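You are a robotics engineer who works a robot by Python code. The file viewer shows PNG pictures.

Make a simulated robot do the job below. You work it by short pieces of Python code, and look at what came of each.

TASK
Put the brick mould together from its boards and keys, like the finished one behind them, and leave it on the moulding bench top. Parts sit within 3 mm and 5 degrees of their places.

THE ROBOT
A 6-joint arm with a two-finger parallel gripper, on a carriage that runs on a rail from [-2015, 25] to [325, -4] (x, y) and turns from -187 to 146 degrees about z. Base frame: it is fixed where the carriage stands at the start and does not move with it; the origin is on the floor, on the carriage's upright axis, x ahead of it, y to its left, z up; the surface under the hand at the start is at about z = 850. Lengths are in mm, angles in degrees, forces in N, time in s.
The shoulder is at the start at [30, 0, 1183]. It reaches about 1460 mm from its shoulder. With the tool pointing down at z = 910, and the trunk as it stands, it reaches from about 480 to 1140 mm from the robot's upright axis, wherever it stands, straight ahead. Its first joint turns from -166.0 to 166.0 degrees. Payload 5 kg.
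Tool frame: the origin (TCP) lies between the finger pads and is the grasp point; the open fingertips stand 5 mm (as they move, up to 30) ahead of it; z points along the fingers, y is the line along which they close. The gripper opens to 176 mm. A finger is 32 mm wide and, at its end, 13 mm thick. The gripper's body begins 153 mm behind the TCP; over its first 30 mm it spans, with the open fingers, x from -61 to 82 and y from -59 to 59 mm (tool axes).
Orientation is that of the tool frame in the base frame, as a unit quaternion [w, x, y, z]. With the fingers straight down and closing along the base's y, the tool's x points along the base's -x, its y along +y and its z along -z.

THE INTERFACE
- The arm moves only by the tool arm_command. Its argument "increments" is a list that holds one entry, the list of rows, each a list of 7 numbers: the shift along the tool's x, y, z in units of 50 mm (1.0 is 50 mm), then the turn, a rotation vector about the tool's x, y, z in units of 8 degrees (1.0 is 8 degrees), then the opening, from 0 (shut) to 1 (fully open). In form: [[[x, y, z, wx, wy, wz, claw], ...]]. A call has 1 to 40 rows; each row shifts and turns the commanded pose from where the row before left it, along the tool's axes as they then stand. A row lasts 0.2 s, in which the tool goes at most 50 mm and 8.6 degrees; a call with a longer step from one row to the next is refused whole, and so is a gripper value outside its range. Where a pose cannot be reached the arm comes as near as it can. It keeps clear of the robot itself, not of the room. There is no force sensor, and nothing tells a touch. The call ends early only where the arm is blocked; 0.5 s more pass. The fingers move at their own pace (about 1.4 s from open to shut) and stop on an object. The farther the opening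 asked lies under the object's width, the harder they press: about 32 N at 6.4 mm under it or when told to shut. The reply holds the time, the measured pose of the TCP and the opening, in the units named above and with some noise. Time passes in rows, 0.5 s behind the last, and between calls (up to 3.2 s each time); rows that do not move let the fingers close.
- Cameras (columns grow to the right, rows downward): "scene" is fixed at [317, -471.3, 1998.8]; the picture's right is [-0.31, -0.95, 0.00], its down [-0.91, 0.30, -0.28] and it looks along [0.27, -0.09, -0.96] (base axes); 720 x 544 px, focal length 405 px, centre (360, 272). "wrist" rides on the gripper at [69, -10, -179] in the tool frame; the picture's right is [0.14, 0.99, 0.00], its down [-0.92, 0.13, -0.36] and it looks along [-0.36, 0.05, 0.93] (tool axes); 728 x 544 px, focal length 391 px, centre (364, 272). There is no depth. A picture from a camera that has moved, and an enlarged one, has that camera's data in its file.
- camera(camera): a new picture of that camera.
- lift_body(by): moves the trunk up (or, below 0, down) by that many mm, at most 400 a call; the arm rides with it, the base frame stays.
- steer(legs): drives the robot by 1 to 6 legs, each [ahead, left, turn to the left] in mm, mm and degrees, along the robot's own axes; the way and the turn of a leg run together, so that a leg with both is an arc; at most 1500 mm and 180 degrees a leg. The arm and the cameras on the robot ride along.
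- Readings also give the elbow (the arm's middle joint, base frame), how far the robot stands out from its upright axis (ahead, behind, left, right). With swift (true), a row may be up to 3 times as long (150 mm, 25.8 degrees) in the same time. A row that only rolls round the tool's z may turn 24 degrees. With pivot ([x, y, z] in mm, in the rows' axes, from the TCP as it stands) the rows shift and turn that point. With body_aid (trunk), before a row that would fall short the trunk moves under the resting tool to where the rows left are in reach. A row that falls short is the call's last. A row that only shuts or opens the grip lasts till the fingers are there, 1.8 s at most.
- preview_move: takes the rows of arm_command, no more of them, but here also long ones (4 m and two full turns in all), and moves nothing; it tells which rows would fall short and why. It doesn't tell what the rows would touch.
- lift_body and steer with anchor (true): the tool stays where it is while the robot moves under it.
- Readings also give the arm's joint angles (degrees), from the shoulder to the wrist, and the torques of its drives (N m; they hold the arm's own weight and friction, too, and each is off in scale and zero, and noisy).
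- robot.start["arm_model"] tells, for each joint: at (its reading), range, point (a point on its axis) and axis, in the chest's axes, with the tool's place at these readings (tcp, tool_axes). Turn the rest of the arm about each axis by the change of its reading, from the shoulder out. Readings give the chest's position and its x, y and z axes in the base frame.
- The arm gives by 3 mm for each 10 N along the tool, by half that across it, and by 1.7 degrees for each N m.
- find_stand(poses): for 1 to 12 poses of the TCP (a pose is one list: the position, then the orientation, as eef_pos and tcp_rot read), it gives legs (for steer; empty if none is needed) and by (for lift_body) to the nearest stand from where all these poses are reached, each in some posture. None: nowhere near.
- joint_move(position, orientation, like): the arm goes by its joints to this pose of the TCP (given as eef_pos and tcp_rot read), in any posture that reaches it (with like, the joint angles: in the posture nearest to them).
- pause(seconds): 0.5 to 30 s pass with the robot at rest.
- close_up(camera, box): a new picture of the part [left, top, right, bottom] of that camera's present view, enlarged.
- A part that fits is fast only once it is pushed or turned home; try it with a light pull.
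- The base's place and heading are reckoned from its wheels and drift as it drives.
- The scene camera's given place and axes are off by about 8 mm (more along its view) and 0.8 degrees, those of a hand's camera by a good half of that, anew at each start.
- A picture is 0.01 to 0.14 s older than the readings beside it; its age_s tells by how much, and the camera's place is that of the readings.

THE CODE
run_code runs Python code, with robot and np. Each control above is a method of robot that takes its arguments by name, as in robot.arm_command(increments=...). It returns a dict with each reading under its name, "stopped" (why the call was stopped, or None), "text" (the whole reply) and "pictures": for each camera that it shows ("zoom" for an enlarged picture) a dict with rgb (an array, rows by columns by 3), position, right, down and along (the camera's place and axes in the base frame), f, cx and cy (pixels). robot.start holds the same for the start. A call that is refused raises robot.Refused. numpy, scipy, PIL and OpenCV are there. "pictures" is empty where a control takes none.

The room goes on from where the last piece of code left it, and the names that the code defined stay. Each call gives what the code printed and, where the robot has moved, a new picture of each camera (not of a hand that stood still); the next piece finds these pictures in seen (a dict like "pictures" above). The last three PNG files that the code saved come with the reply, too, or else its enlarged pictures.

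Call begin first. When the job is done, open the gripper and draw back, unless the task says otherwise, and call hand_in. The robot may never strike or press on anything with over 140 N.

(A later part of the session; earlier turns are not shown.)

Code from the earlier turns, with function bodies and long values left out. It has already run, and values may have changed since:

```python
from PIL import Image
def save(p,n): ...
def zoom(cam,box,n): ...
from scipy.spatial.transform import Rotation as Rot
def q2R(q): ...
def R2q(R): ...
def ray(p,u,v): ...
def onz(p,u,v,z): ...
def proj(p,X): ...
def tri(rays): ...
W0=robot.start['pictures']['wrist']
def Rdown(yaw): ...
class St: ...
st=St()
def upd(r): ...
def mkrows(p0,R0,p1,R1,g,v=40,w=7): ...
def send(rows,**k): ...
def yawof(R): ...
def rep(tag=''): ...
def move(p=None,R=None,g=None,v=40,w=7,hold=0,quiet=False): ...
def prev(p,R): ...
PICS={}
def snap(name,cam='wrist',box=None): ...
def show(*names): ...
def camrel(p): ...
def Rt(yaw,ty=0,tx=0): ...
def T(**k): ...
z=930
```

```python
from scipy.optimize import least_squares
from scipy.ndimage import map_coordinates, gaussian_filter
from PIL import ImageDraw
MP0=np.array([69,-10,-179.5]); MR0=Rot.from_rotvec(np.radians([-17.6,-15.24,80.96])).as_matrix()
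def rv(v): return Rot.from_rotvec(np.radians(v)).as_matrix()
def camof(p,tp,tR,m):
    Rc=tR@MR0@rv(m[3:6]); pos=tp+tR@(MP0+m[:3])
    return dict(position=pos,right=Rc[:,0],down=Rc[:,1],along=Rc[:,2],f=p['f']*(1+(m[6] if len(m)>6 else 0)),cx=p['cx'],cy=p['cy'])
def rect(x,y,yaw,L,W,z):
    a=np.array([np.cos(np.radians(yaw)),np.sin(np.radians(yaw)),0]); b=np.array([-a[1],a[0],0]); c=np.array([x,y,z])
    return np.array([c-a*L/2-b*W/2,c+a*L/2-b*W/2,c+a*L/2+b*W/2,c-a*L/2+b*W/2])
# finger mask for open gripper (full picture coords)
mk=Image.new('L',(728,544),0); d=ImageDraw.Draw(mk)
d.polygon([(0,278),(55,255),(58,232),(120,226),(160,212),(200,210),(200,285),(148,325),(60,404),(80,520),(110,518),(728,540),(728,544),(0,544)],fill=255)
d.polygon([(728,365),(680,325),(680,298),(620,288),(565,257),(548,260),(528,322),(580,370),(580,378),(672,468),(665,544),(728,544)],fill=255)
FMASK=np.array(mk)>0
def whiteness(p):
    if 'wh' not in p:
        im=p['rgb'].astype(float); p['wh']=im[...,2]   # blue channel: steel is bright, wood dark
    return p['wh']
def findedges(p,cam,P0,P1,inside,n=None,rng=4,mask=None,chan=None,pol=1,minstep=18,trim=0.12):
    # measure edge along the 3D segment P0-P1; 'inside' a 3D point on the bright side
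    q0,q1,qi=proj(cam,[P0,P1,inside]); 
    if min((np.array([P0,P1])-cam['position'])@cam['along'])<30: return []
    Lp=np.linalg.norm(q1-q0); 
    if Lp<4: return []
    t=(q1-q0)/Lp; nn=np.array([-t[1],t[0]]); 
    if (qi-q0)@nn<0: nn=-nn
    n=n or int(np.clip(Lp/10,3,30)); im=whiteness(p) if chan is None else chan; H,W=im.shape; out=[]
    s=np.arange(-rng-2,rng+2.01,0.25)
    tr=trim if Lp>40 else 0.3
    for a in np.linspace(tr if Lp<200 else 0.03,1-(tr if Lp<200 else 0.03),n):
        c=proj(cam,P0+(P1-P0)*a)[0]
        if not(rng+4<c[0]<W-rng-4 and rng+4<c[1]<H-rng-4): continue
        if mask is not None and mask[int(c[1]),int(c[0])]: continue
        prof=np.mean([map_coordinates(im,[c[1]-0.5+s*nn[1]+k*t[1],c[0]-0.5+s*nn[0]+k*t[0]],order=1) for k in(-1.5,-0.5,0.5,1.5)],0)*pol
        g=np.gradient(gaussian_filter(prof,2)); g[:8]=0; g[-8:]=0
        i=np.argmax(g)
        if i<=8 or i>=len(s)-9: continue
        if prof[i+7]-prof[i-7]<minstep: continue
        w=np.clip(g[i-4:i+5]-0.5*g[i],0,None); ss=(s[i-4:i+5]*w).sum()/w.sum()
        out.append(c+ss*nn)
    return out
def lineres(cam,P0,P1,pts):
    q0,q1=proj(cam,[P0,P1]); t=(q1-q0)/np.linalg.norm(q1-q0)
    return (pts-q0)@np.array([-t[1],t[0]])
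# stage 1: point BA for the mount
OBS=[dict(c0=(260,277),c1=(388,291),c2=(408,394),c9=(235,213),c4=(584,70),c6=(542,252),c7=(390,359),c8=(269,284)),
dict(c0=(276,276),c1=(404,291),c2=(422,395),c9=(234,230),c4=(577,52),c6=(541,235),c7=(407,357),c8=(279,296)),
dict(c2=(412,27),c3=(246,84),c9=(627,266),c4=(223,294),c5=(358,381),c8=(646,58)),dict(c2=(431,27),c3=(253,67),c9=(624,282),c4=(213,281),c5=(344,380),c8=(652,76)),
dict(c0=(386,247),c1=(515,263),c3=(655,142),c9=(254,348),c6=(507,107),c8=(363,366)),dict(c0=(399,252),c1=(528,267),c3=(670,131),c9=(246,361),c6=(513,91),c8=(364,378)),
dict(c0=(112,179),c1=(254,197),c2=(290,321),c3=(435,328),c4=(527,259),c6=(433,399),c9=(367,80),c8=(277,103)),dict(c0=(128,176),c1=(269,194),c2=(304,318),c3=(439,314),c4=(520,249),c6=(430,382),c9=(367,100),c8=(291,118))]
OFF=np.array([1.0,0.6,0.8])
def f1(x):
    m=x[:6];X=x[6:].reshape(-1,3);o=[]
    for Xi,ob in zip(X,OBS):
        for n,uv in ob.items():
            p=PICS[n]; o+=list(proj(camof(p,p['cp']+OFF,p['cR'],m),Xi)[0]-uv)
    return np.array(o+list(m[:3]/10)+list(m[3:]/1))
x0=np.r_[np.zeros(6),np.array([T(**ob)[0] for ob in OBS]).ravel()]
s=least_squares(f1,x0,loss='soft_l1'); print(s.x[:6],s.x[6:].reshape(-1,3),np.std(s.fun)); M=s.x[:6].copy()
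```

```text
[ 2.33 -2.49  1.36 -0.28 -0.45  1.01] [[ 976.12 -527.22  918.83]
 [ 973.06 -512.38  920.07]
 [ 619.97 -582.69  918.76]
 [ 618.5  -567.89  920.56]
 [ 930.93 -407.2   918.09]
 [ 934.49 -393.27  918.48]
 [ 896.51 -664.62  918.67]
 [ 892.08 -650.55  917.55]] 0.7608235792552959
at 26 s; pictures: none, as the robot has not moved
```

```python
def camM(p,m=None,pose=None):
    m=M if m is None else m
    return camof(p,p['cp']+OFF,p['cR'],m)
c0=camM(PICS['c0']); ZT=919
def rect_from(pts):
    pts=np.array(pts); c=pts.mean(0); u,sv,vt=np.linalg.svd((pts-c)[:,:2]); a=vt[0]
    return [c[0],c[1],np.degrees(np.arctan2(a[1],a[0]))%180,sv[0],sv[1]]
RECT={}
RECT['A']=rect_from(s.x[6:].reshape(-1,3)[:4])
W0['cp']=np.array([686.3,-427.9,1102])-OFF; W0['cR']=Rdown(0)
RECT['B']=rect_from([s.x[6:].reshape(-1,3)[4],s.x[6:].reshape(-1,3)[5],onz(camM(W0),512,93,ZT),onz(camM(W0),529,99,ZT)])
RECT['E2']=rect_from([onz(c0,*uv,ZT) for uv in [(268,355),(266,365),(380,394),(382,383)]])
RECT['E1']=rect_from([onz(c0,*uv,ZT) for uv in [(193,424),(193,435),(304,435),(304,425)]])
c3=camM(PICS['c3']);c4=camM(PICS['c4']);c5=camM(PICS['c5'])
RECT['M1']=rect_from([onz(c3,*uv,ZT) for uv in [(81,226),(81,213),(435,328),(439,314)]])
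RECT['M2']=rect_from([onz(c3,392,431,ZT),onz(c3,394,420,ZT),onz(c4,345,516,ZT),onz(c4,351,524,ZT)])
RECT['ME1']=rect_from([onz(c3,*uv,ZT) for uv in [(391,318),(406,322),(369,414),(356,411)]])
RECT['ME2']=rect_from([onz(c4,*uv,ZT) for uv in [(283,443),(293,436),(374,497),(364,503)]])
for k,v in RECT.items(): print(k,np.array(v))
def overlay(p,cam,polys,name,scale=2,box=None,pts=()):
    im=Image.fromarray(p['rgb']); 
    x0,y0=(0,0) if box is None else box[:2]
    if box is not None: im=im.crop(box)
    im=im.resize((im.width*scale,im.height*scale),Image.BICUBIC); d=ImageDraw.Draw(im)
    for P in polys:
        if ((P-cam['position'])@cam['along']).min()<10: continue
        q=(proj(cam,P)-[x0,y0])*scale; d.line([tuple(a) for a in q]+[tuple(q[0])],fill=(0,255,0),width=1)
    for q in pts:
        a=(np.array(q)-[x0,y0])*scale; d.ellipse([a[0]-1.5,a[1]-1.5,a[0]+1.5,a[1]+1.5],fill=(255,0,0))
    im.save(name)
def measure_rect(p,cam,P,rng=3,mask=FMASK,edges=range(4)):
    c=P.mean(0); out=[]
    for e in edges:
        pts=findedges(p,cam,P[e],P[(e+1)%4],c,rng=rng,mask=mask)
        if len(pts): out.append((e,np.array(pts)))
    return out
names=[f'c{i}' for i in range(10)]; keys=list(RECT)
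D={n:np.zeros(6) for n in names}; M=np.r_[M[:6],0]
def camD(p,m,dl): return camof(p,p['cp']+OFF+dl[:3],rv(dl[3:])@p['cR'],m)
for it in range(3):
    meas=[]
    for n in names:
        cam=camD(PICS[n],M,D[n])
        for k in keys:
            for e,pts in measure_rect(PICS[n],cam,rect(*RECT[k],ZT),rng=4 if it==0 else 2,edges=(0,2) if k.startswith('ME') else range(4)): meas.append((n,k,e,pts))
    def unpack(x): return x[:7],x[7],dict(zip(keys,x[8:8+5*len(keys)].reshape(-1,5))),dict(zip(names,x[8+5*len(keys):].reshape(-1,6)))
    R0={k:np.array(v) for k,v in RECT.items()}
    def f2(x):
        m,z,RR,DD=unpack(x); cams={n:camD(PICS[n],m,DD[n]) for n in names}; PP={k:rect(*RR[k],z) for k in keys}
        o=[lineres(cams[n],PP[k][e],PP[k][(e+1)%4],pts)/0.4 for n,k,e,pts in meas]
        o+=[np.r_[DD[n][:3]/0.4,DD[n][3:]/0.1] for n in names]+[m[:3]/5,m[3:6]/1,m[6:]/0.002]+[(RR[k]-R0[k])/20 for k in keys]
        return np.concatenate(o)
    x0=np.r_[M,ZT,np.concatenate([RECT[k] for k in keys]),np.concatenate([D[n] for n in names])]
    s2=least_squares(f2,x0,loss='cauchy',x_scale='jac',max_nfev=25)
    M,ZT,RECT,D=unpack(s2.x); print(it,M,M[6],ZT,np.median(abs(s2.fun))*0.4,len(s2.fun))
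for k,v in RECT.items(): print(k,v)
for n in names:
    p=PICS[n]; print(n,D[n],'eef',p['tp']-p['cp']-OFF,np.degrees(Rot.from_matrix(p['tR']@p['cR'].T).as_rotvec()))
for n in ['c3','c2']: overlay(PICS[n],camD(PICS[n],M,D[n]),[rect(*RECT[k],ZT) for k in keys],n+'o.png',pts=[q for m_ in meas if m_[0]==n for q in m_[3]])
```

```text
A [ 796.91 -547.55    8.88  359.66   15.  ]
B [ 757.77 -355.82  165.75  360.98   15.04]
E2 [1086.39 -453.81   79.91  131.12   14.26]
E1 [1175.85 -537.33   96.65  131.76   16.  ]
M1 [ 724.9  -716.93   19.39  360.95   14.99]
M2 [ 774.45 -854.28   19.45  362.11   15.94]
ME1 [ 883.48 -740.21  109.6   127.31   16.14]
ME2 [ 617.93 -830.65  110.84  132.41   15.79]
0 [ 2.33 -2.6   1.55 -0.27 -0.45  1.    0.  ] 0.0005352808904897499 919.256143587826 0.09283268694443515 2227
1 [ 1.78 -3.05 -0.41 -0.18 -0.26  0.76 -0.  ] -0.00026628653671872547 920.9896423768733 0.07506757481247207 2171
2 [ 1.3  -3.27  0.68 -0.17 -0.14  0.43 -0.  ] -9.906006395294306e-05 920.543488910589 0.07447194660770037 2168
A [ 796.71 -547.85    9.54  360.48   15.83]
B [ 755.16 -356.36  166.01  360.99   16.23]
E2 [1084.64 -451.05   80.63  130.16   16.4 ]
E1 [1173.78 -532.58   97.02  130.04   16.86]
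M1 [ 726.17 -717.88   20.    360.11   16.05]
M2 [ 776.36 -855.04   19.99  359.97   16.46]
ME1 [ 884.16 -740.68  110.05  127.31   15.96]
ME2 [-1828.33 -1734.45  1461.74   132.41  -168.64]
c0 [-1.52  0.   -0.11 -0.01  0.02  0.07] eef [-1.  -0.6 -0.8] [0.   0.   0.05]
c1 [ 0.04  0.09  0.35  0.11  0.02 -0.  ] eef [ 0.9  1.5 -0.2] [0.11 0.   0.  ]
c2 [-0.02 -1.62  0.2   0.02 -0.31 -0.02] eef [ 0.  -1.3  1.4] [ 0.11 -0.23  0.11]
c3 [-0.66 -0.16 -0.46 -0.12  0.01 -0.16] eef [ 0.3  0.9 -0.2] [-0.2   0.11 -0.1 ]
c4 [ 0.31  0.62  0.23 -0.09  0.2  -0.1 ] eef [ 1.  -0.2 -0.2] [-0.27  0.24  0.  ]
c5 [ 0.03 -0.17 -0.3   0.05  0.04 -0.33] eef [-0.4 -0.6 -0.3] [-0.01  0.11 -0.24]
c6 [ 0.24 -0.07 -0.93  0.24 -0.1   0.1 ] eef [ 1.1 -0.7 -1.1] [ 0.12 -0.11  0.15]
c7 [-0.32 -0.54  0.12  0.04 -0.24 -0.12] eef [-0.8 -0.8 -0.2] [ 0.23 -0.19 -0.04]
c8 [ 0.24  0.2  -0.18 -0.16  0.04  0.31] eef [-1.2  0.7  0.4] [-0.11  0.2   0.26]
c9 [-0.12  0.49  0.17 -0.06 -0.08  0.07] eef [-1.6  0.9  0.6] [-0.03  0.15  0.08]
at 26 s; pictures: c3o.png, c2o.png
```

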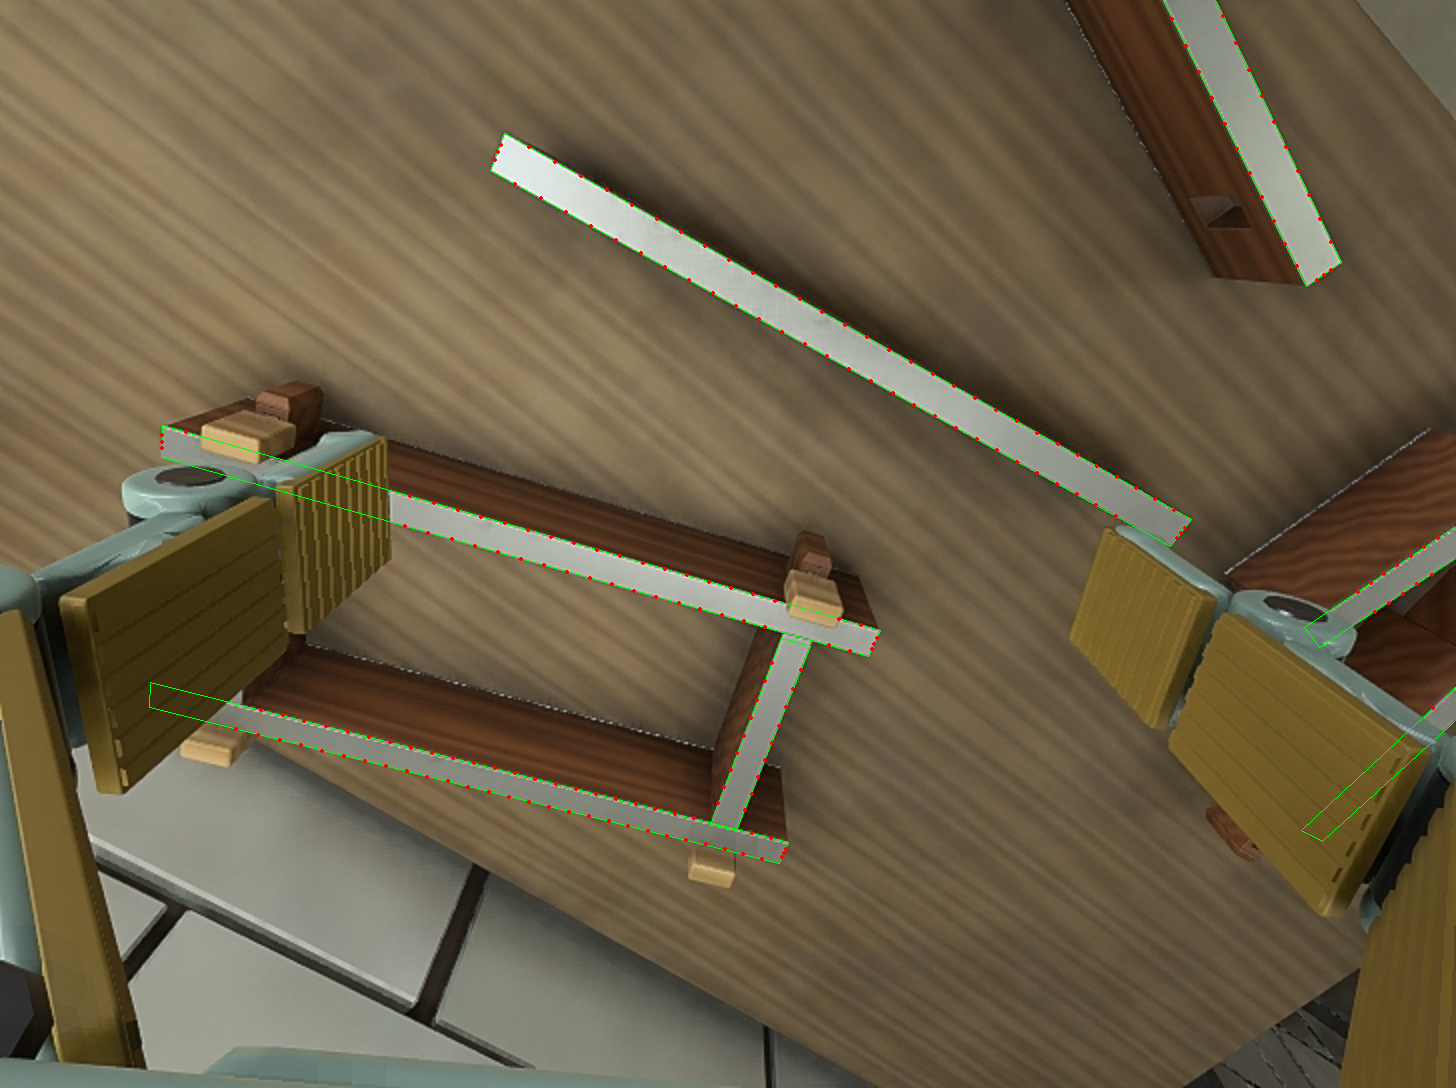

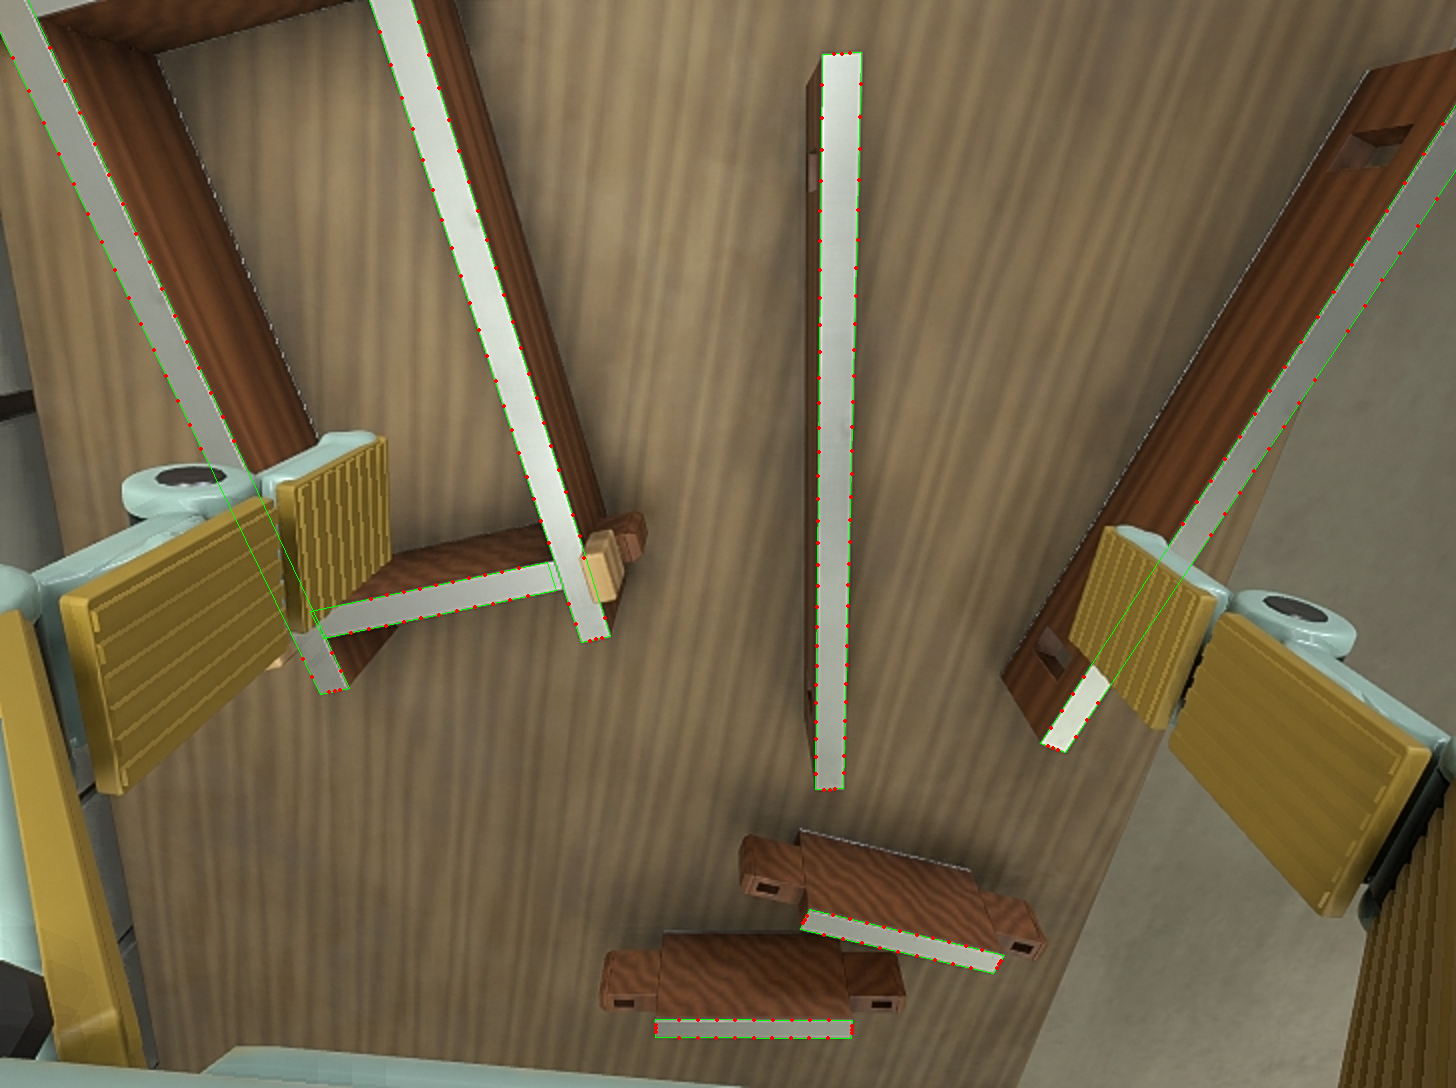

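```python
RECT['ME2']=np.array([619.2,-834.5,110,130,16]); 
def Rcam(p):
    Rc=np.stack([p['right'],p['down'],p['along']],1); u,_,vt=np.linalg.svd(Rc); return u@vt
def rob(r,c=1.5): return np.sign(r)*c*np.sqrt(np.log1p((r/c)**2))
def tcpR_from_cam(p): return Rcam(p)@MR0.T
def tcpP_from_cam(p): return p['position']-tcpR_from_cam(p)@MP0
def camE(p,m,dl): return camof(p,p['cp']+OFF+dl[:3],rv(dl[3:])@tcpR_from_cam(p),m)
D={n:np.zeros(6) for n in names}
for it in range(2):
    if it==1:
        meas=[]
        for n in names:
            cam=camE(PICS[n],M,D[n])
            for k in keys:
                for e,pts in measure_rect(PICS[n],cam,rect(*RECT[k],ZT),rng=2,edges=(0,2) if k.startswith('ME') else range(4)): meas.append((n,k,e,pts))
    else: meas=[m_ for m_ in meas if m_[1]!='ME2']
    R0={k:np.array(v) for k,v in RECT.items()}
    def f2(x):
        m,z,RR,DD=unpack(x); cams={n:camE(PICS[n],m,DD[n]) for n in names}; PP={k:rect(*RR[k],z) for k in keys}
        o=[rob(lineres(cams[n],PP[k][e],PP[k][(e+1)%4],pts)/0.3) for n,k,e,pts in meas]
        o+=[np.r_[DD[n][:3]/0.7,DD[n][3:]/0.1] for n in names]+[m[:3]/5,m[3:6]/1,m[6:]/0.001]+[(RR[k]-R0[k])/5 for k in keys]
        return np.concatenate(o)
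    x0=np.r_[M,ZT,np.concatenate([RECT[k] for k in keys]),np.concatenate([D[n] for n in names])]
    s2=least_squares(f2,x0,method='lm',max_nfev=3000)
    M,ZT,RECT,D=unpack(s2.x); print(it,M,M[6],ZT,np.median(abs(s2.fun))*0.3,len(s2.fun))
for k,v in RECT.items(): print(k,v)
for n in names:
    p=PICS[n]; print(n,D[n],'eef',p['tp']-p['cp']-OFF,'camP',tcpP_from_cam(p)-p['cp']-OFF,'camrot',np.degrees(Rot.from_matrix(tcpR_from_cam(p)@p['cR'].T).as_rotvec()))
```

```text
0 [ 1.78 -3.22 -0.11 -0.22 -0.25  0.7  -0.  ] -3.468590585492652e-05 921.772506477797 0.07374411098191389 2168
1 [ 1.78 -3.2  -0.04 -0.22 -0.25  0.72 -0.  ] -3.896685338804046e-05 921.8068900243326 0.07313971564164079 2206
A [ 796.69 -547.74    9.23  360.11   15.81]
B [ 756.27 -356.28  165.7   360.52   16.2 ]
E2 [1084.76 -452.64   80.35  129.92   16.37]
E1 [1173.32 -534.52   96.75  129.85   16.82]
M1 [ 725.3  -717.28   19.7   359.92   16.04]
M2 [ 774.66 -854.67   19.71  359.94   16.45]
ME1 [ 883.15 -741.06  109.74  127.31   15.95]
ME2 [ 618.4  -834.79  109.7   130.     16.41]
c0 [-0.5  -0.02 -0.24  0.05 -0.07 -0.03] eef [-1.  -0.6 -0.8] camP [-1.17  0.46 -0.2 ] camrot [-0.13  0.15  0.1 ]
c1 [ 0.34  0.13  0.46 -0.01 -0.01  0.05] eef [ 0.9  1.5 -0.2] camP [0.58 0.14 0.79] camrot [ 0.09  0.1  -0.04]
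c2 [ 0.13 -0.87  0.41 -0.02  0.01 -0.  ] eef [ 0.  -1.3  1.4] camP [ 1.72 -1.2   1.22] camrot [ 0.   -0.26 -0.01]
c3 [-0.39  0.16 -0.29 -0.06  0.02  0.02] eef [ 0.3  0.9 -0.2] camP [1.67 0.65 0.02] camrot [-0.05  0.04 -0.17]
c4 [ 0.58  0.5   0.3   0.03 -0.07 -0.1 ] eef [ 1.  -0.2 -0.2] camP [ 3.   -0.55  1.99] camrot [-0.13  0.31 -0.  ]
c5 [-0.09 -0.37 -0.2   0.02  0.04 -0.11] eef [-0.4 -0.6 -0.3] camP [ 0.85 -2.34  0.28] camrot [ 0.01 -0.01 -0.21]
c6 [ 0.55  0.01 -0.83  0.06 -0.03  0.1 ] eef [ 1.1 -0.7 -1.1] camP [ 2.23 -0.02 -0.56] camrot [ 0.19 -0.16 -0.02]
c7 [-0.41 -0.58  0.2   0.07  0.01 -0.06] eef [-0.8 -0.8 -0.2] camP [-0.33 -1.15  0.85] camrot [ 0.05 -0.18 -0.07]
c8 [ 0.16  0.55 -0.04  0.01 -0.05  0.06] eef [-1.2  0.7  0.4] camP [ 0.41 -0.29  0.57] camrot [-0.24  0.14  0.26]
c9 [-0.35  0.51  0.24 -0.04 -0.03  0.04] eef [-1.6  0.9  0.6] camP [ 0.37  0.29 -0.02] camrot [-0.12  0.02  0.04]
at 26 s; pictures: none, as the robot has not moved
```

```python
M=M.copy(); M[6]=0
def cam(p):
    return camof(p,p['cp']+OFF,tcpR_from_cam(p),M)
def lookpose(X,yaw,ang,dist):
    R=Rt(yaw,21.2-ang); al=R@MR0[:,2]; cpos=np.array(X,float)-al*dist
    return cpos-R@(MP0+M[:3])-OFF,R
def snapat(name,X,half=60):
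    p=snap('_t'); q=proj(cam(p),X)[0]; 
    hw=half; hh=half*544/728
    q=np.clip(q,[hw,hh],[728-hw,544-hh])
    z=snap(name,box=[int(q[0]-hw),int(q[1]-hh),int(q[0]+hw),int(q[1]+hh)]); PICS[name+'_f']=p; return z
def fr(r):
    a=np.array([np.cos(np.radians(r[2])),np.sin(np.radians(r[2])),0]); return np.array([r[0],r[1],0.]),a,np.array([-a[1],a[0],0])
Z=np.array([0,0,1.])
c,a,b=fr(RECT['M1']); K1=c+a*140.5+b*18+Z*900
P,R=lookpose(K1,-70,55,400); print(P,prev(P,R))
P2,R2=lookpose(K1,-160,55,400); print(P2,prev(P2,R2))
c,a,b=fr(RECT['A']); X=c+a*140.5+b*8+Z*887
P3,R3=lookpose(X,-81,55,400); print(P3,prev(P3,R3))
```

```text
[ 785.97 -497.84 1018.68] every row is in reach
[1006.23 -589.03 1018.68] would fall short: row 3, 4, 5 (row 3: joint 6 at its end (1 is at the shoulder); short by 27.0 mm and 18.0 degrees; another posture of the arm reaches the last pose; with body_aid the robot looks for a place from which the rows are in reach)
[ 899.45 -352.72 1005.68] would fall short: row 4, 5, 6, 7, 8 (row 4: joint 6 at its end (1 is at the shoulder); short by 20.0 mm and 19.0 degrees; another posture of the arm reaches the last pose; with body_aid the robot looks for a place from which the rows are in reach)
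at 26 s; pictures: scene, wrist
```

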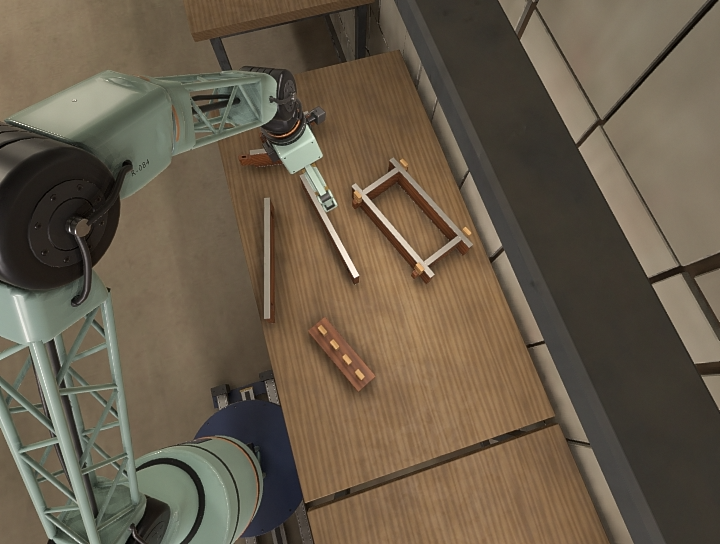

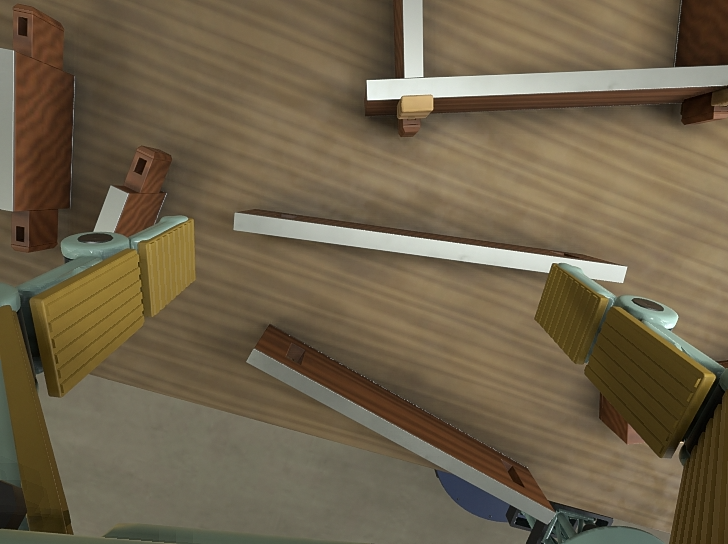

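```python
move([830,-500,1080],0)
move(P,R,hold=2); snapat('k1',K1,60)
print(prev(P3,R3))
move(P3,R3,hold=2); snapat('m1',X,50)
print(prev(P2,R2))
move(P2+[0,0,0],R2,hold=2); snapat('k2',K1,60)
show('k1','m1','k2')
```

```text
cmd [ 830. -500. 1080.] yaw -0.00 meas-cmd [0.9 1.2 1.4] rot [ 0.    0.23 -0.11] w 175.7 tq [-0.48, -60.9, -0.3, -18.24, -0.21, -0.62, -0.09]
 cmd [ 785.97 -497.84 1018.68] yaw -70.00 meas-cmd [ 0.93 -0.86  0.32] rot [-0.09 -0.09 -0.06] w 175.7 tq [-0.45, -51.82, -2.31, -11.93, -0.27, 1.04, 0.07]
every row is in reach
 cmd [ 899.45 -352.72 1005.68] yaw -81.00 meas-cmd [-0.15  1.72 -0.68] rot [0.25 0.   0.16] w 175.7 tq [-1.08, -57.99, -0.57, -13.69, -0.81, 0.79, 0.14]
every row is in reach
 cmd [1006.23 -589.03 1018.68] yaw -160.00 meas-cmd [1.37 0.83 0.52] rot [ 0.2  -0.24 -0.07] w 175.7 tq [-0.42, -91.21, -0.09, -21.09, -1.31, 0.61, 0.15]
at 38 s; pictures: scene, wrist, k1.png, m1.png, k2.png
```

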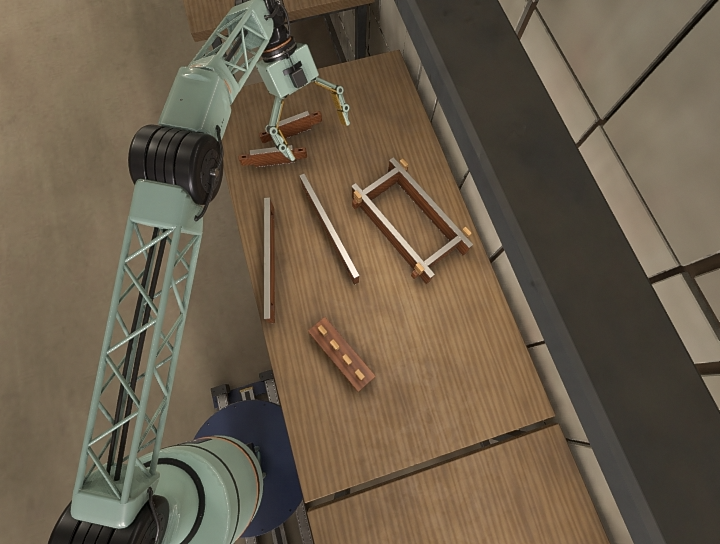

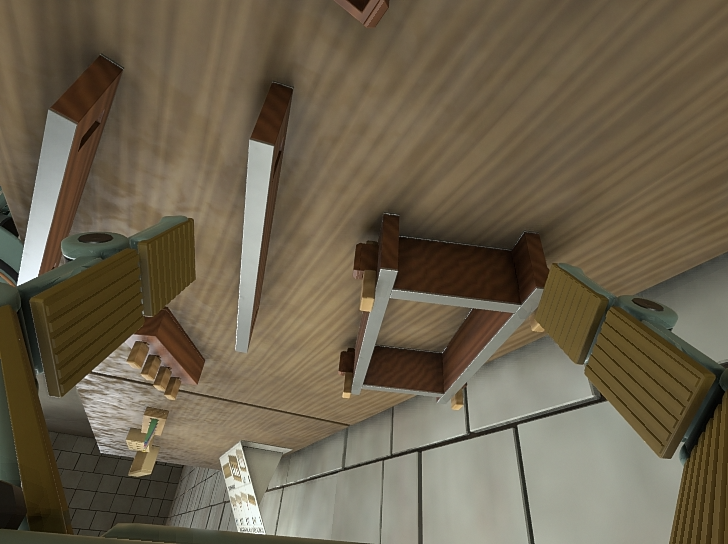

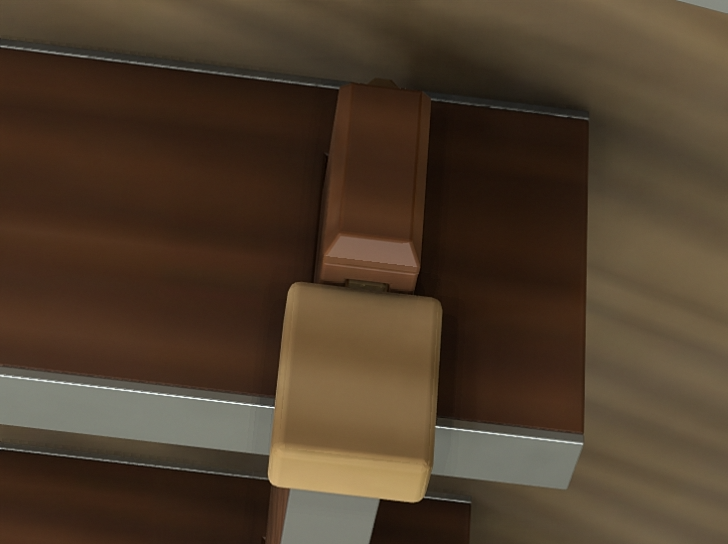

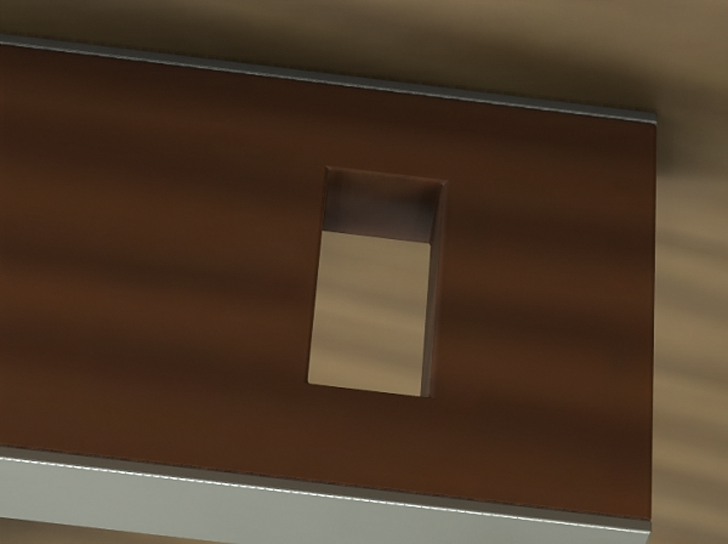

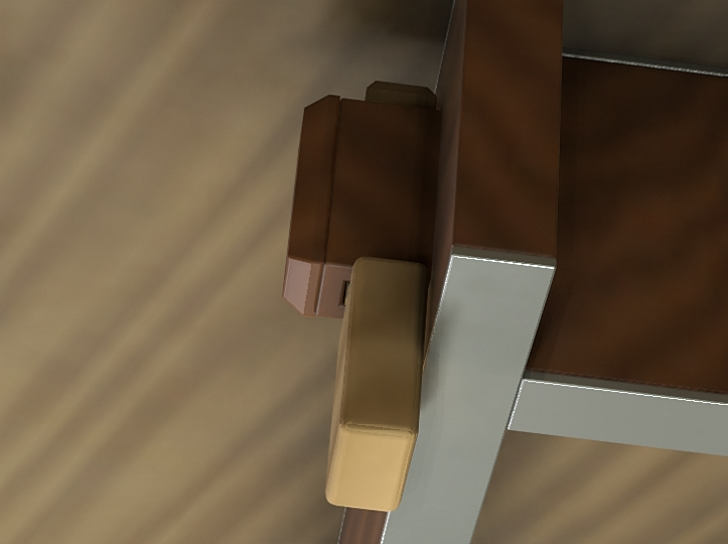

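```python
def onplane(cm,u,v,P0,n):
    o,d=ray(cm,u,v); return o+d*((P0-o)@n)/(d@n)
def loc(X,r):
    c,a,b=fr(r); return np.array([(X-c)@a,(X-c)@b,X[2]])
c,a,b=fr(RECT['A']); cm=cam(PICS['m1'])
for uv in [(327,167),(447,182),(433,398),(308,382),(657,115),(651,532),(0,35),(0,458)]:
    print('A face',uv,loc(onplane(cm,*uv,c+b*8,b),RECT['A']))
for uv in [(322,231),(430,243)]: print('A back',loc(onplane(cm,*uv,c-b*8,b),RECT['A']))
snap('card',box=[190,430,310,520]); snap('kr',box=[100,295,230,410]); show('card','kr')
```

```text
A face (327, 167) [133.57   8.   868.85]
A face (447, 182) [151.03   8.   868.98]
A face (433, 398) [151.01   8.   906.11]
A face (308, 382) [133.75   8.   905.85]
A face (657, 115) [181.58   8.   851.99]
A face (651, 532) [181.4    8.   923.33]
A face (0, 35) [ 83.94   8.   851.82]
A face (0, 458) [ 94.05   8.   923.32]
A back [134.34  -8.   868.67]
A back [150.55  -8.   868.53]
at 38 s; pictures: card.png, kr.png
```

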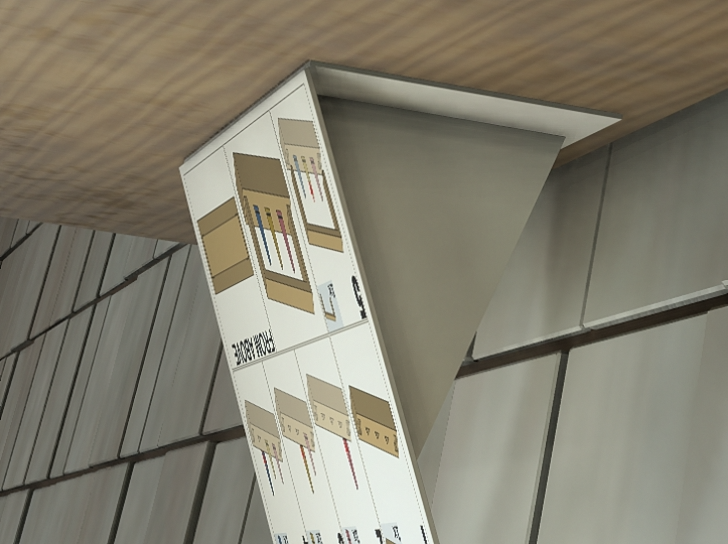

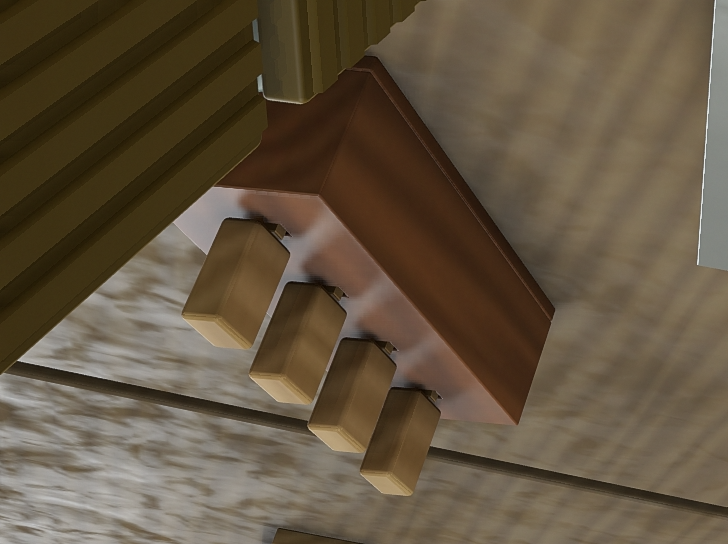

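```python
c,a,b=fr(RECT['E2']); X=c+a*88+Z*903
move([1000,-480,1060],Rt(-90,0))
P,R=lookpose(X,-10,0,290); print(P,prev(P,R))
move(P,R,hold=2); snapat('t1',X,60)
X2=c+a*80+Z*887
P,R=lookpose(X2,-10,55,390); print(P,prev(P,R))
move(P,R,hold=2); snapat('t2',X2,60)
show('t1','t2')
```

```text
cmd [1000. -480. 1060.] yaw -90.00 meas-cmd [0.4 0.2 1.2] rot [ 0.   -0.16  0.16] w 175.7 tq [-1.82, -75.14, -0.32, -20.89, -0.07, -0.54, -0.08]
[1099.42 -368.4   998.83] every row is in reach
 cmd [1099.42 -368.4   998.83] yaw -10.00 meas-cmd [-0.12  2.3   0.27] rot [-0.    0.09 -0.04] w 175.7 tq [0.01, -86.84, -1.2, -21.32, -0.27, 0.84, 0.01]
[ 938.19 -353.31  999.95] every row is in reach
 cmd [ 938.19 -353.31  999.95] yaw -10.00 meas-cmd [24.11 -0.79  1.25] rot [1.82 8.47 0.1 ] w 175.7 tq [-0.68, -59.57, -0.47, -14.77, 0.33, -0.75, -0.18]
at 46 s; pictures: scene, wrist, t1.png, t2.png
```

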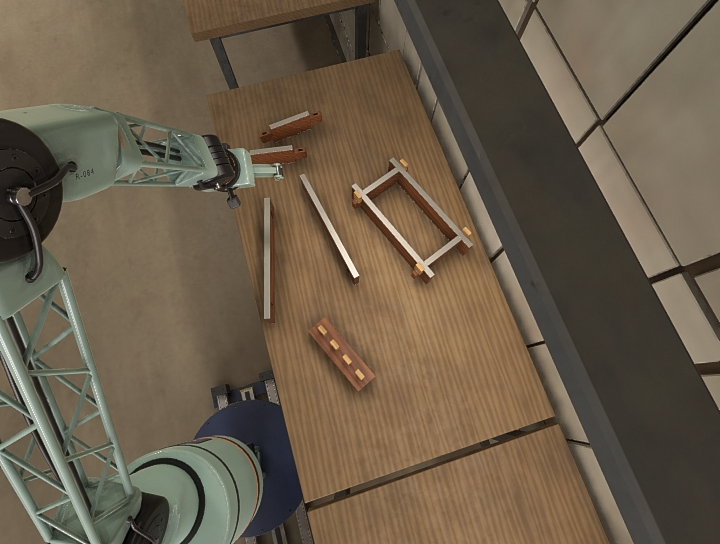

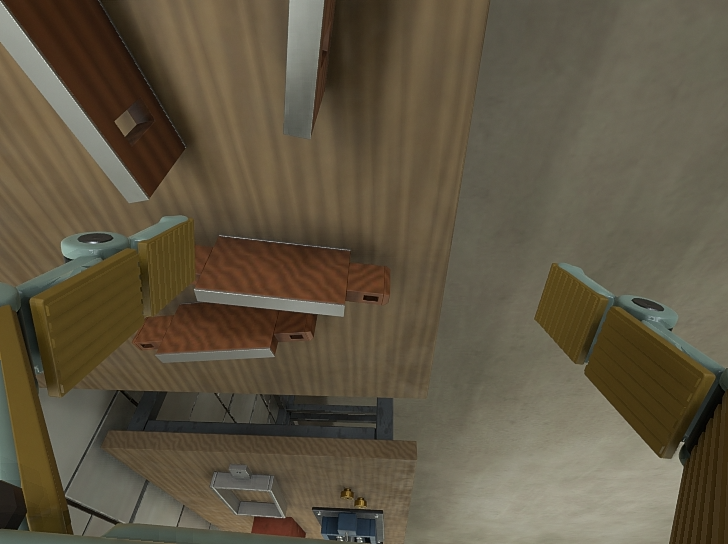

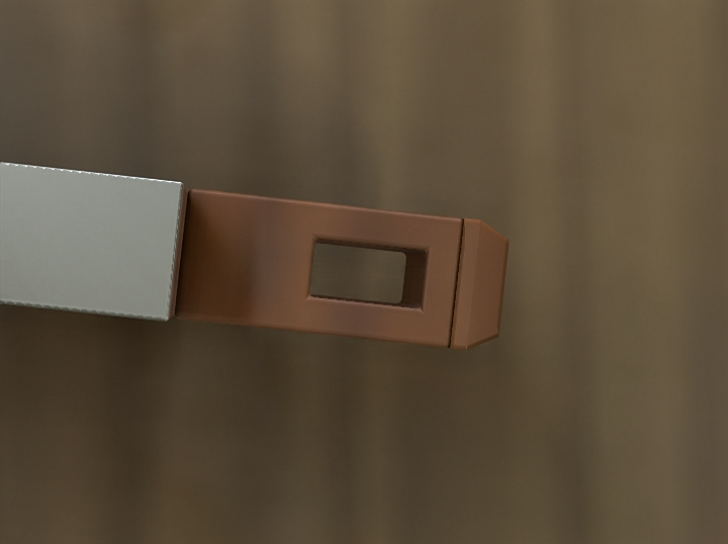

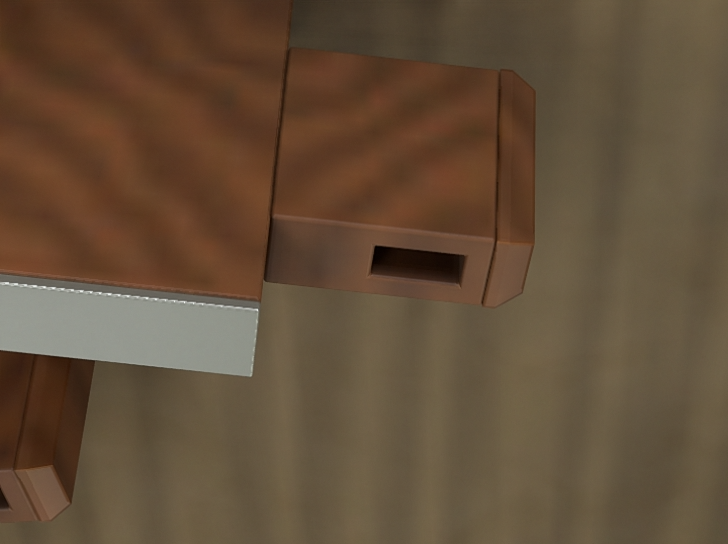

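```python
print(st.r['text']); print({k:v for k,v in st.r.items() if k not in('text','pictures')})
r=robot.pause(seconds=0.5); print(r['text'])
c,a,b=fr(RECT['E2']); cm=cam(PICS['t1'])
for uv in [(182,183),(168,320)]: print('top',loc(onz(cm,*uv,ZT),RECT['E2']))
for uv in [(190,189),(175,317),(463,218),(449,347),(480,220),(467,349),(314,236),(428,248),(422,310),(307,297)]: print(uv,loc(onz(cm,*uv,904),RECT['E2']))
for uv in [(509,240),(499,334)]: print(uv,loc(onz(cm,*uv,902),RECT['E2']))
for uv in [(406,252),(401,303)]: print(uv,loc(onz(cm,*uv,870),RECT['E2']))
```

```text
time: 45.7
eef_pos: [962.3, -354.1, 1001.2]
tcp_rot: [0.217, 0.085, 0.972, -0.016]
gripper_width: 175.7
joint angles: [29.2, 34.9, 0.0, 115.9, 57.6, 9.8, -74.7]
joint torques: [-0.68, -59.57, -0.47, -14.77, 0.33, -0.75, -0.18]
elbow: [588.0, -202.3, 1689.3]
out of reach, approached as far as the arm can: row 7 (row 7: the arm can't take that pose from this posture; short by 5.0 mm and 2.0 degrees)
joints allow a turn about the tool's z of: [250.0, -100.0]
trunk travel left (down, up): [-150.0, 200.0]
robot x, y, heading: [199.9, -4.8, 0.2]
stands out: [795.0, 2447.0, 350.0, 467.0]
chest position: [201.7, -3.0, 1182.1]
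chest axes: [[1.0, 0.001, -0.0001], [-0.001, 1.0, 0.0], [0.0001, 0.0, 1.0]]
{'stopped': None, 'time': 45.7, 'eef_pos': [962.3, -354.1, 1001.2], 'tcp_rot': [0.217, 0.085, 0.972, -0.016], 'gripper_width': 175.7, 'joint angles': [29.2, 34.9, 0.0, 115.9, 57.6, 9.8, -74.7], 'joint torques': [-0.68, -59.57, -0.47, -14.77, 0.33, -0.75, -0.18], 'elbow': [588.0, -202.3, 1689.3], 'out of reach, approached as far as the arm can': "row 7 (row 7: the arm can't take that pose from this posture; short by 5.0 mm and 2.0 degrees)", "joints allow a turn about the tool's z of": [250.0, -100.0], 'trunk travel left (down, up)': [-150.0, 200.0], 'robot x, y, heading': [199.9, -4.8, 0.2], 'stands out': [795.0, 2447.0, 350.0, 467.0], 'chest position': [201.7, -3.0, 1182.1], 'chest axes': [[1.0, 0.001, -0.0001], [-0.001, 1.0, 0.0], [0.0001, 0.0, 1.0]]}
time: 46.2
eef_pos: [962.4, -353.9, 1001.1]
tcp_rot: [0.217, 0.085, 0.972, -0.017]
gripper_width: 175.7
joint angles: [29.1, 34.9, 0.0, 115.9, 57.3, 9.8, -74.3]
joint torques: [-1.73, -57.79, -0.92, -16.45, 0.05, -1.12, 0.05]
elbow: [588.0, -202.3, 1689.3]
trunk travel left (down, up): [-150.0, 200.0]
robot x, y, heading: [199.9, -4.8, 0.2]
stands out: [795.0, 2447.0, 350.0, 466.0]
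chest position: [201.6, -3.0, 1182.1]
chest axes: [[1.0, 0.001, 0.0], [-0.001, 1.0, 0.0], [0.0, 0.0, 1.0]]
top [ 64.73   7.96 921.81]
top [ 64.86  -7.73 921.81]
(190, 189) [ 65.22   7.91 904.  ]
(175, 317) [ 65.12  -7.74 904.  ]
(463, 218) [ 98.65   8.1  904.  ]
(449, 347) [ 98.68  -7.74 904.  ]
(480, 220) [100.74   8.09 904.  ]
(467, 349) [100.9   -7.74 904.  ]
(314, 236) [ 80.81   3.9  904.  ]
(428, 248) [ 94.8    3.99 904.  ]
(422, 310) [ 94.9   -3.61 904.  ]
(307, 297) [ 80.78  -3.57 904.  ]
(509, 240) [104.77   6.1  902.  ]
(499, 334) [104.82  -5.53 902.  ]
(406, 252) [ 94.41   3.66 870.  ]
(401, 303) [ 94.5   -3.33 870.  ]
at 46 s; pictures: scene, wrist
```

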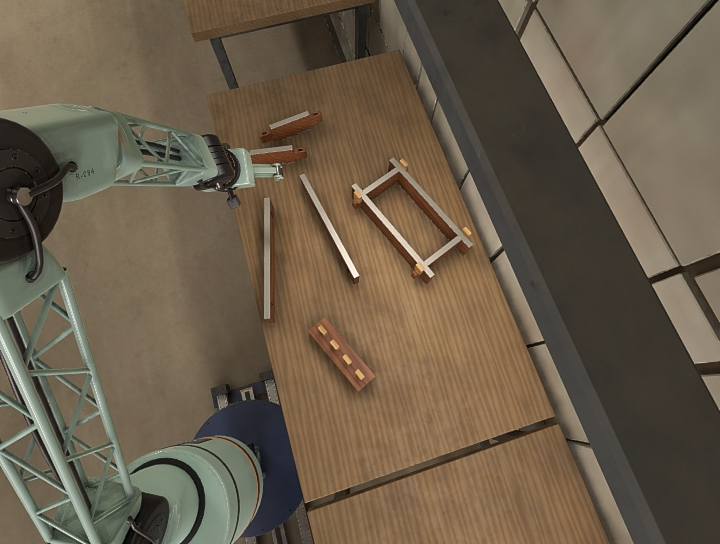

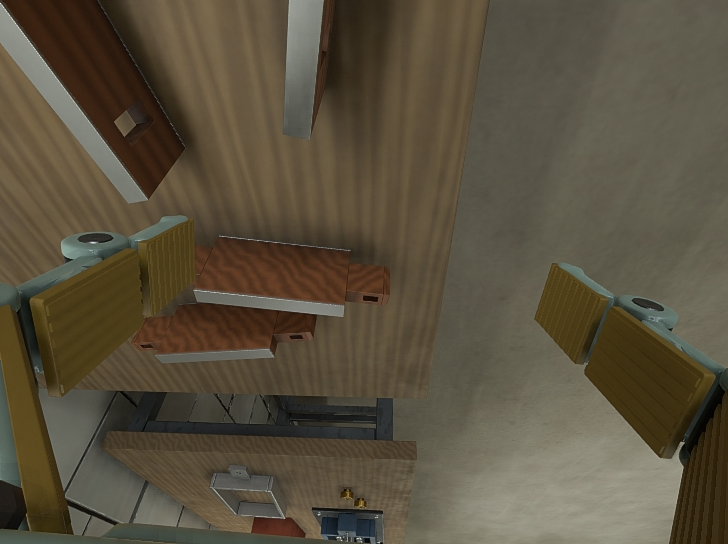

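```python
st.cp=st.p-OFF; st.cR=tcpR_from_cam(snap('_t'))
PICS['t2']['cp']=st.cp.copy(); PICS['t2']['cR']=st.cR.copy()
_send=send
def send(rows,**k):
    for i in range(0,len(rows),40):
        r=robot.arm_command(increments=[rows[i:i+40]],**k); upd(r)
        bad=[k_ for k_ in r if 'reach' in k_ or 'short' in k_ or 'block' in k_]
        if r['stopped'] or bad:
            print('STOPPED',r['stopped'],r['text']); r['stopped']=r['stopped'] or 'short'; return r
    return r
def resync(poses):
    E=[];W=[];Pm=[]
    for P,R in poses:
        move(P,R,hold=1,quiet=True); p=snap('_t')
        E.append((st.p+tcpP_from_cam(p)-[0.9,0,0.4])/2-OFF-st.cp); W.append(Rot.from_matrix(tcpR_from_cam(p)@st.cR.T).as_rotvec()); Pm.append(st.cp.copy())
        PICS[f'rs{len(PICS)}']=p
    E=np.array(E);W=np.array(W);Pm=np.array(Pm); print(E,np.degrees(W))
    return E,W,Pm
E,W,Pm=resync([([980,-450,1060],-10),([900,-520,1060],-40),([850,-560,1050],-90),([800,-560,1070],-30)])
```

```text
[[ 0.4  -1.19 -0.97]
 [ 0.59 -1.44 -0.62]
 [ 1.97 -1.84  0.71]
 [ 2.28 -0.83 -1.05]] [[-0.31 -0.03  0.18]
 [-0.24 -0.21 -0.24]
 [-0.14 -0.24 -0.17]
 [-0.06 -0.24  0.33]]
at 54 s; pictures: scene, wrist
```

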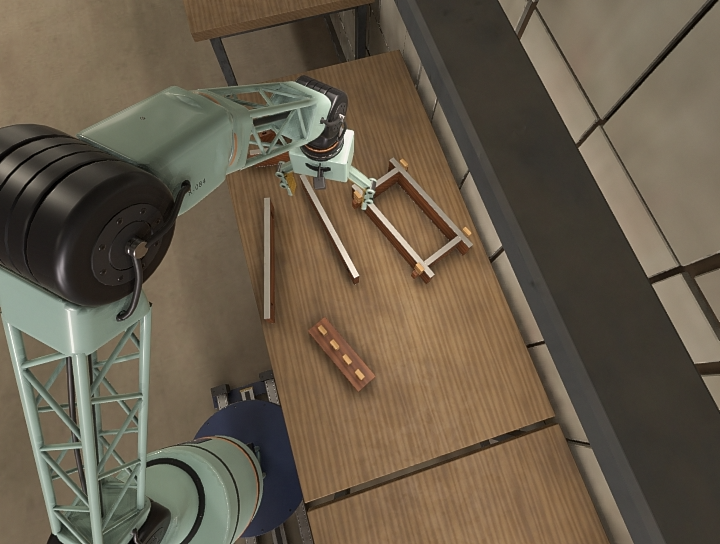

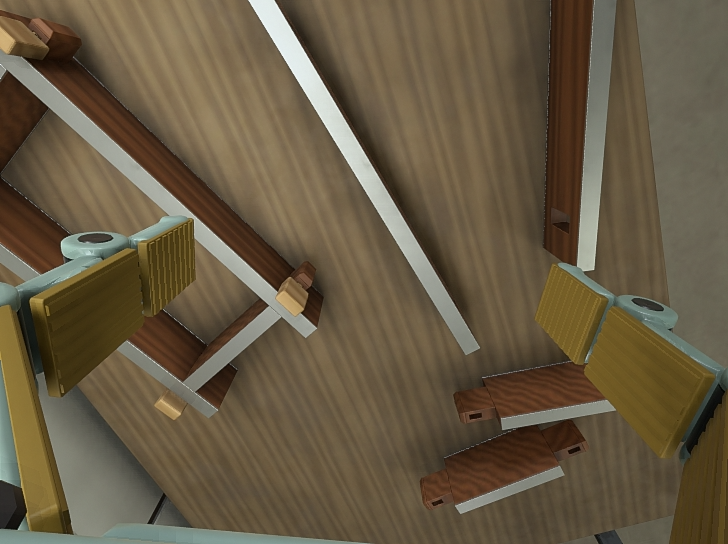

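```python
for k in RECT: RECT[k]=np.array(RECT[k]); 
def localise(p,ks,sp=2.0,sr=0.08,mask=FMASK):
    dl=np.zeros(6)
    for rng in (4,2):
        cm=camE(p,M,dl); ms=[]
        for k in ks:
            P=rect(*RECT[k],ZT)
            ms+=[(P[e],P[(e+1)%4],pts) for e,pts in measure_rect(p,cm,P,rng=rng,mask=mask,edges=(0,2) if k.startswith('ME') else range(4))]
        def f(x):
            cm=camE(p,M,x); return np.concatenate([rob(lineres(cm,*m_)/0.3) for m_ in ms]+[x[:3]/sp,x[3:]/sr])
        dl=least_squares(f,dl,method='lm').x
    return dl
rs=[k for k in PICS if k.startswith('rs')]
Ls=np.array([localise(PICS[k],keys) for k in rs]); print(Ls)
Wm=W.mean(0); print(np.degrees(Wm))
# rigid G about centre
c_=Pm.mean(0); t_=Ls[:,:3].mean(0)
print('res',Ls[:,:3]-t_-np.cross(Wm,Pm-c_))
G=Rot.from_rotvec(Wm).as_matrix()
st.cp=c_+G@(st.cp-c_)+t_; st.cR=G@st.cR
E,W,Pm=resync([([820,-540,1060],-10),([900,-520,1060],-40),([850,-560,1050],-90),([760,-560,1070],-130),([760,-520,1070],-60),([800,-520,1050],20)])
rs=[k for k in PICS if k.startswith('rs')][-6:]
Ls=np.array([localise(PICS[k],keys) for k in rs]); print(Ls,Ls.mean(0),np.degrees(W.mean(0)))
```

```text
[[ 1.23 -1.43 -0.7  -0.01 -0.02 -0.05]
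 [ 1.41 -1.2  -0.49  0.04 -0.07  0.08]
 [ 1.43 -0.92 -0.16  0.   -0.01 -0.02]
 [ 1.61 -0.57 -0.84  0.01 -0.02 -0.01]]
[-0.19 -0.18  0.02]
res [[-0.16 -0.45 -0.22]
 [-0.01 -0.18  0.01]
 [-0.04  0.16  0.37]
 [ 0.2   0.46 -0.15]]
[[ 0.37  1.99  0.45]
 [ 1.2   0.8   1.1 ]
 [ 0.06  0.61  1.47]
 [ 0.55 -0.11  0.72]
 [ 0.53 -0.12  0.7 ]
 [ 0.07  0.42  1.69]] [[ 0.    0.34  0.17]
 [ 0.25  0.33 -0.1 ]
 [ 0.55  0.07  0.03]
 [ 0.18  0.04  0.02]
 [-0.06  0.21  0.38]
 [ 0.    0.3   0.22]]
[[ 0.44  1.29  0.22  0.03 -0.02  0.04]
 [ 1.1   0.33  1.09 -0.02 -0.08  0.07]
 [-0.33  0.84  1.08 -0.04 -0.09  0.06]
 [ 0.45  1.24  0.83  0.06 -0.03  0.06]
 [-0.01  0.2   0.81  0.02  0.    0.05]
 [-0.43  0.57  0.86  0.07 -0.1   0.04]] [ 0.2   0.74  0.81  0.02 -0.05  0.05] [0.16 0.22 0.12]
at 67 s; pictures: scene, wrist
```

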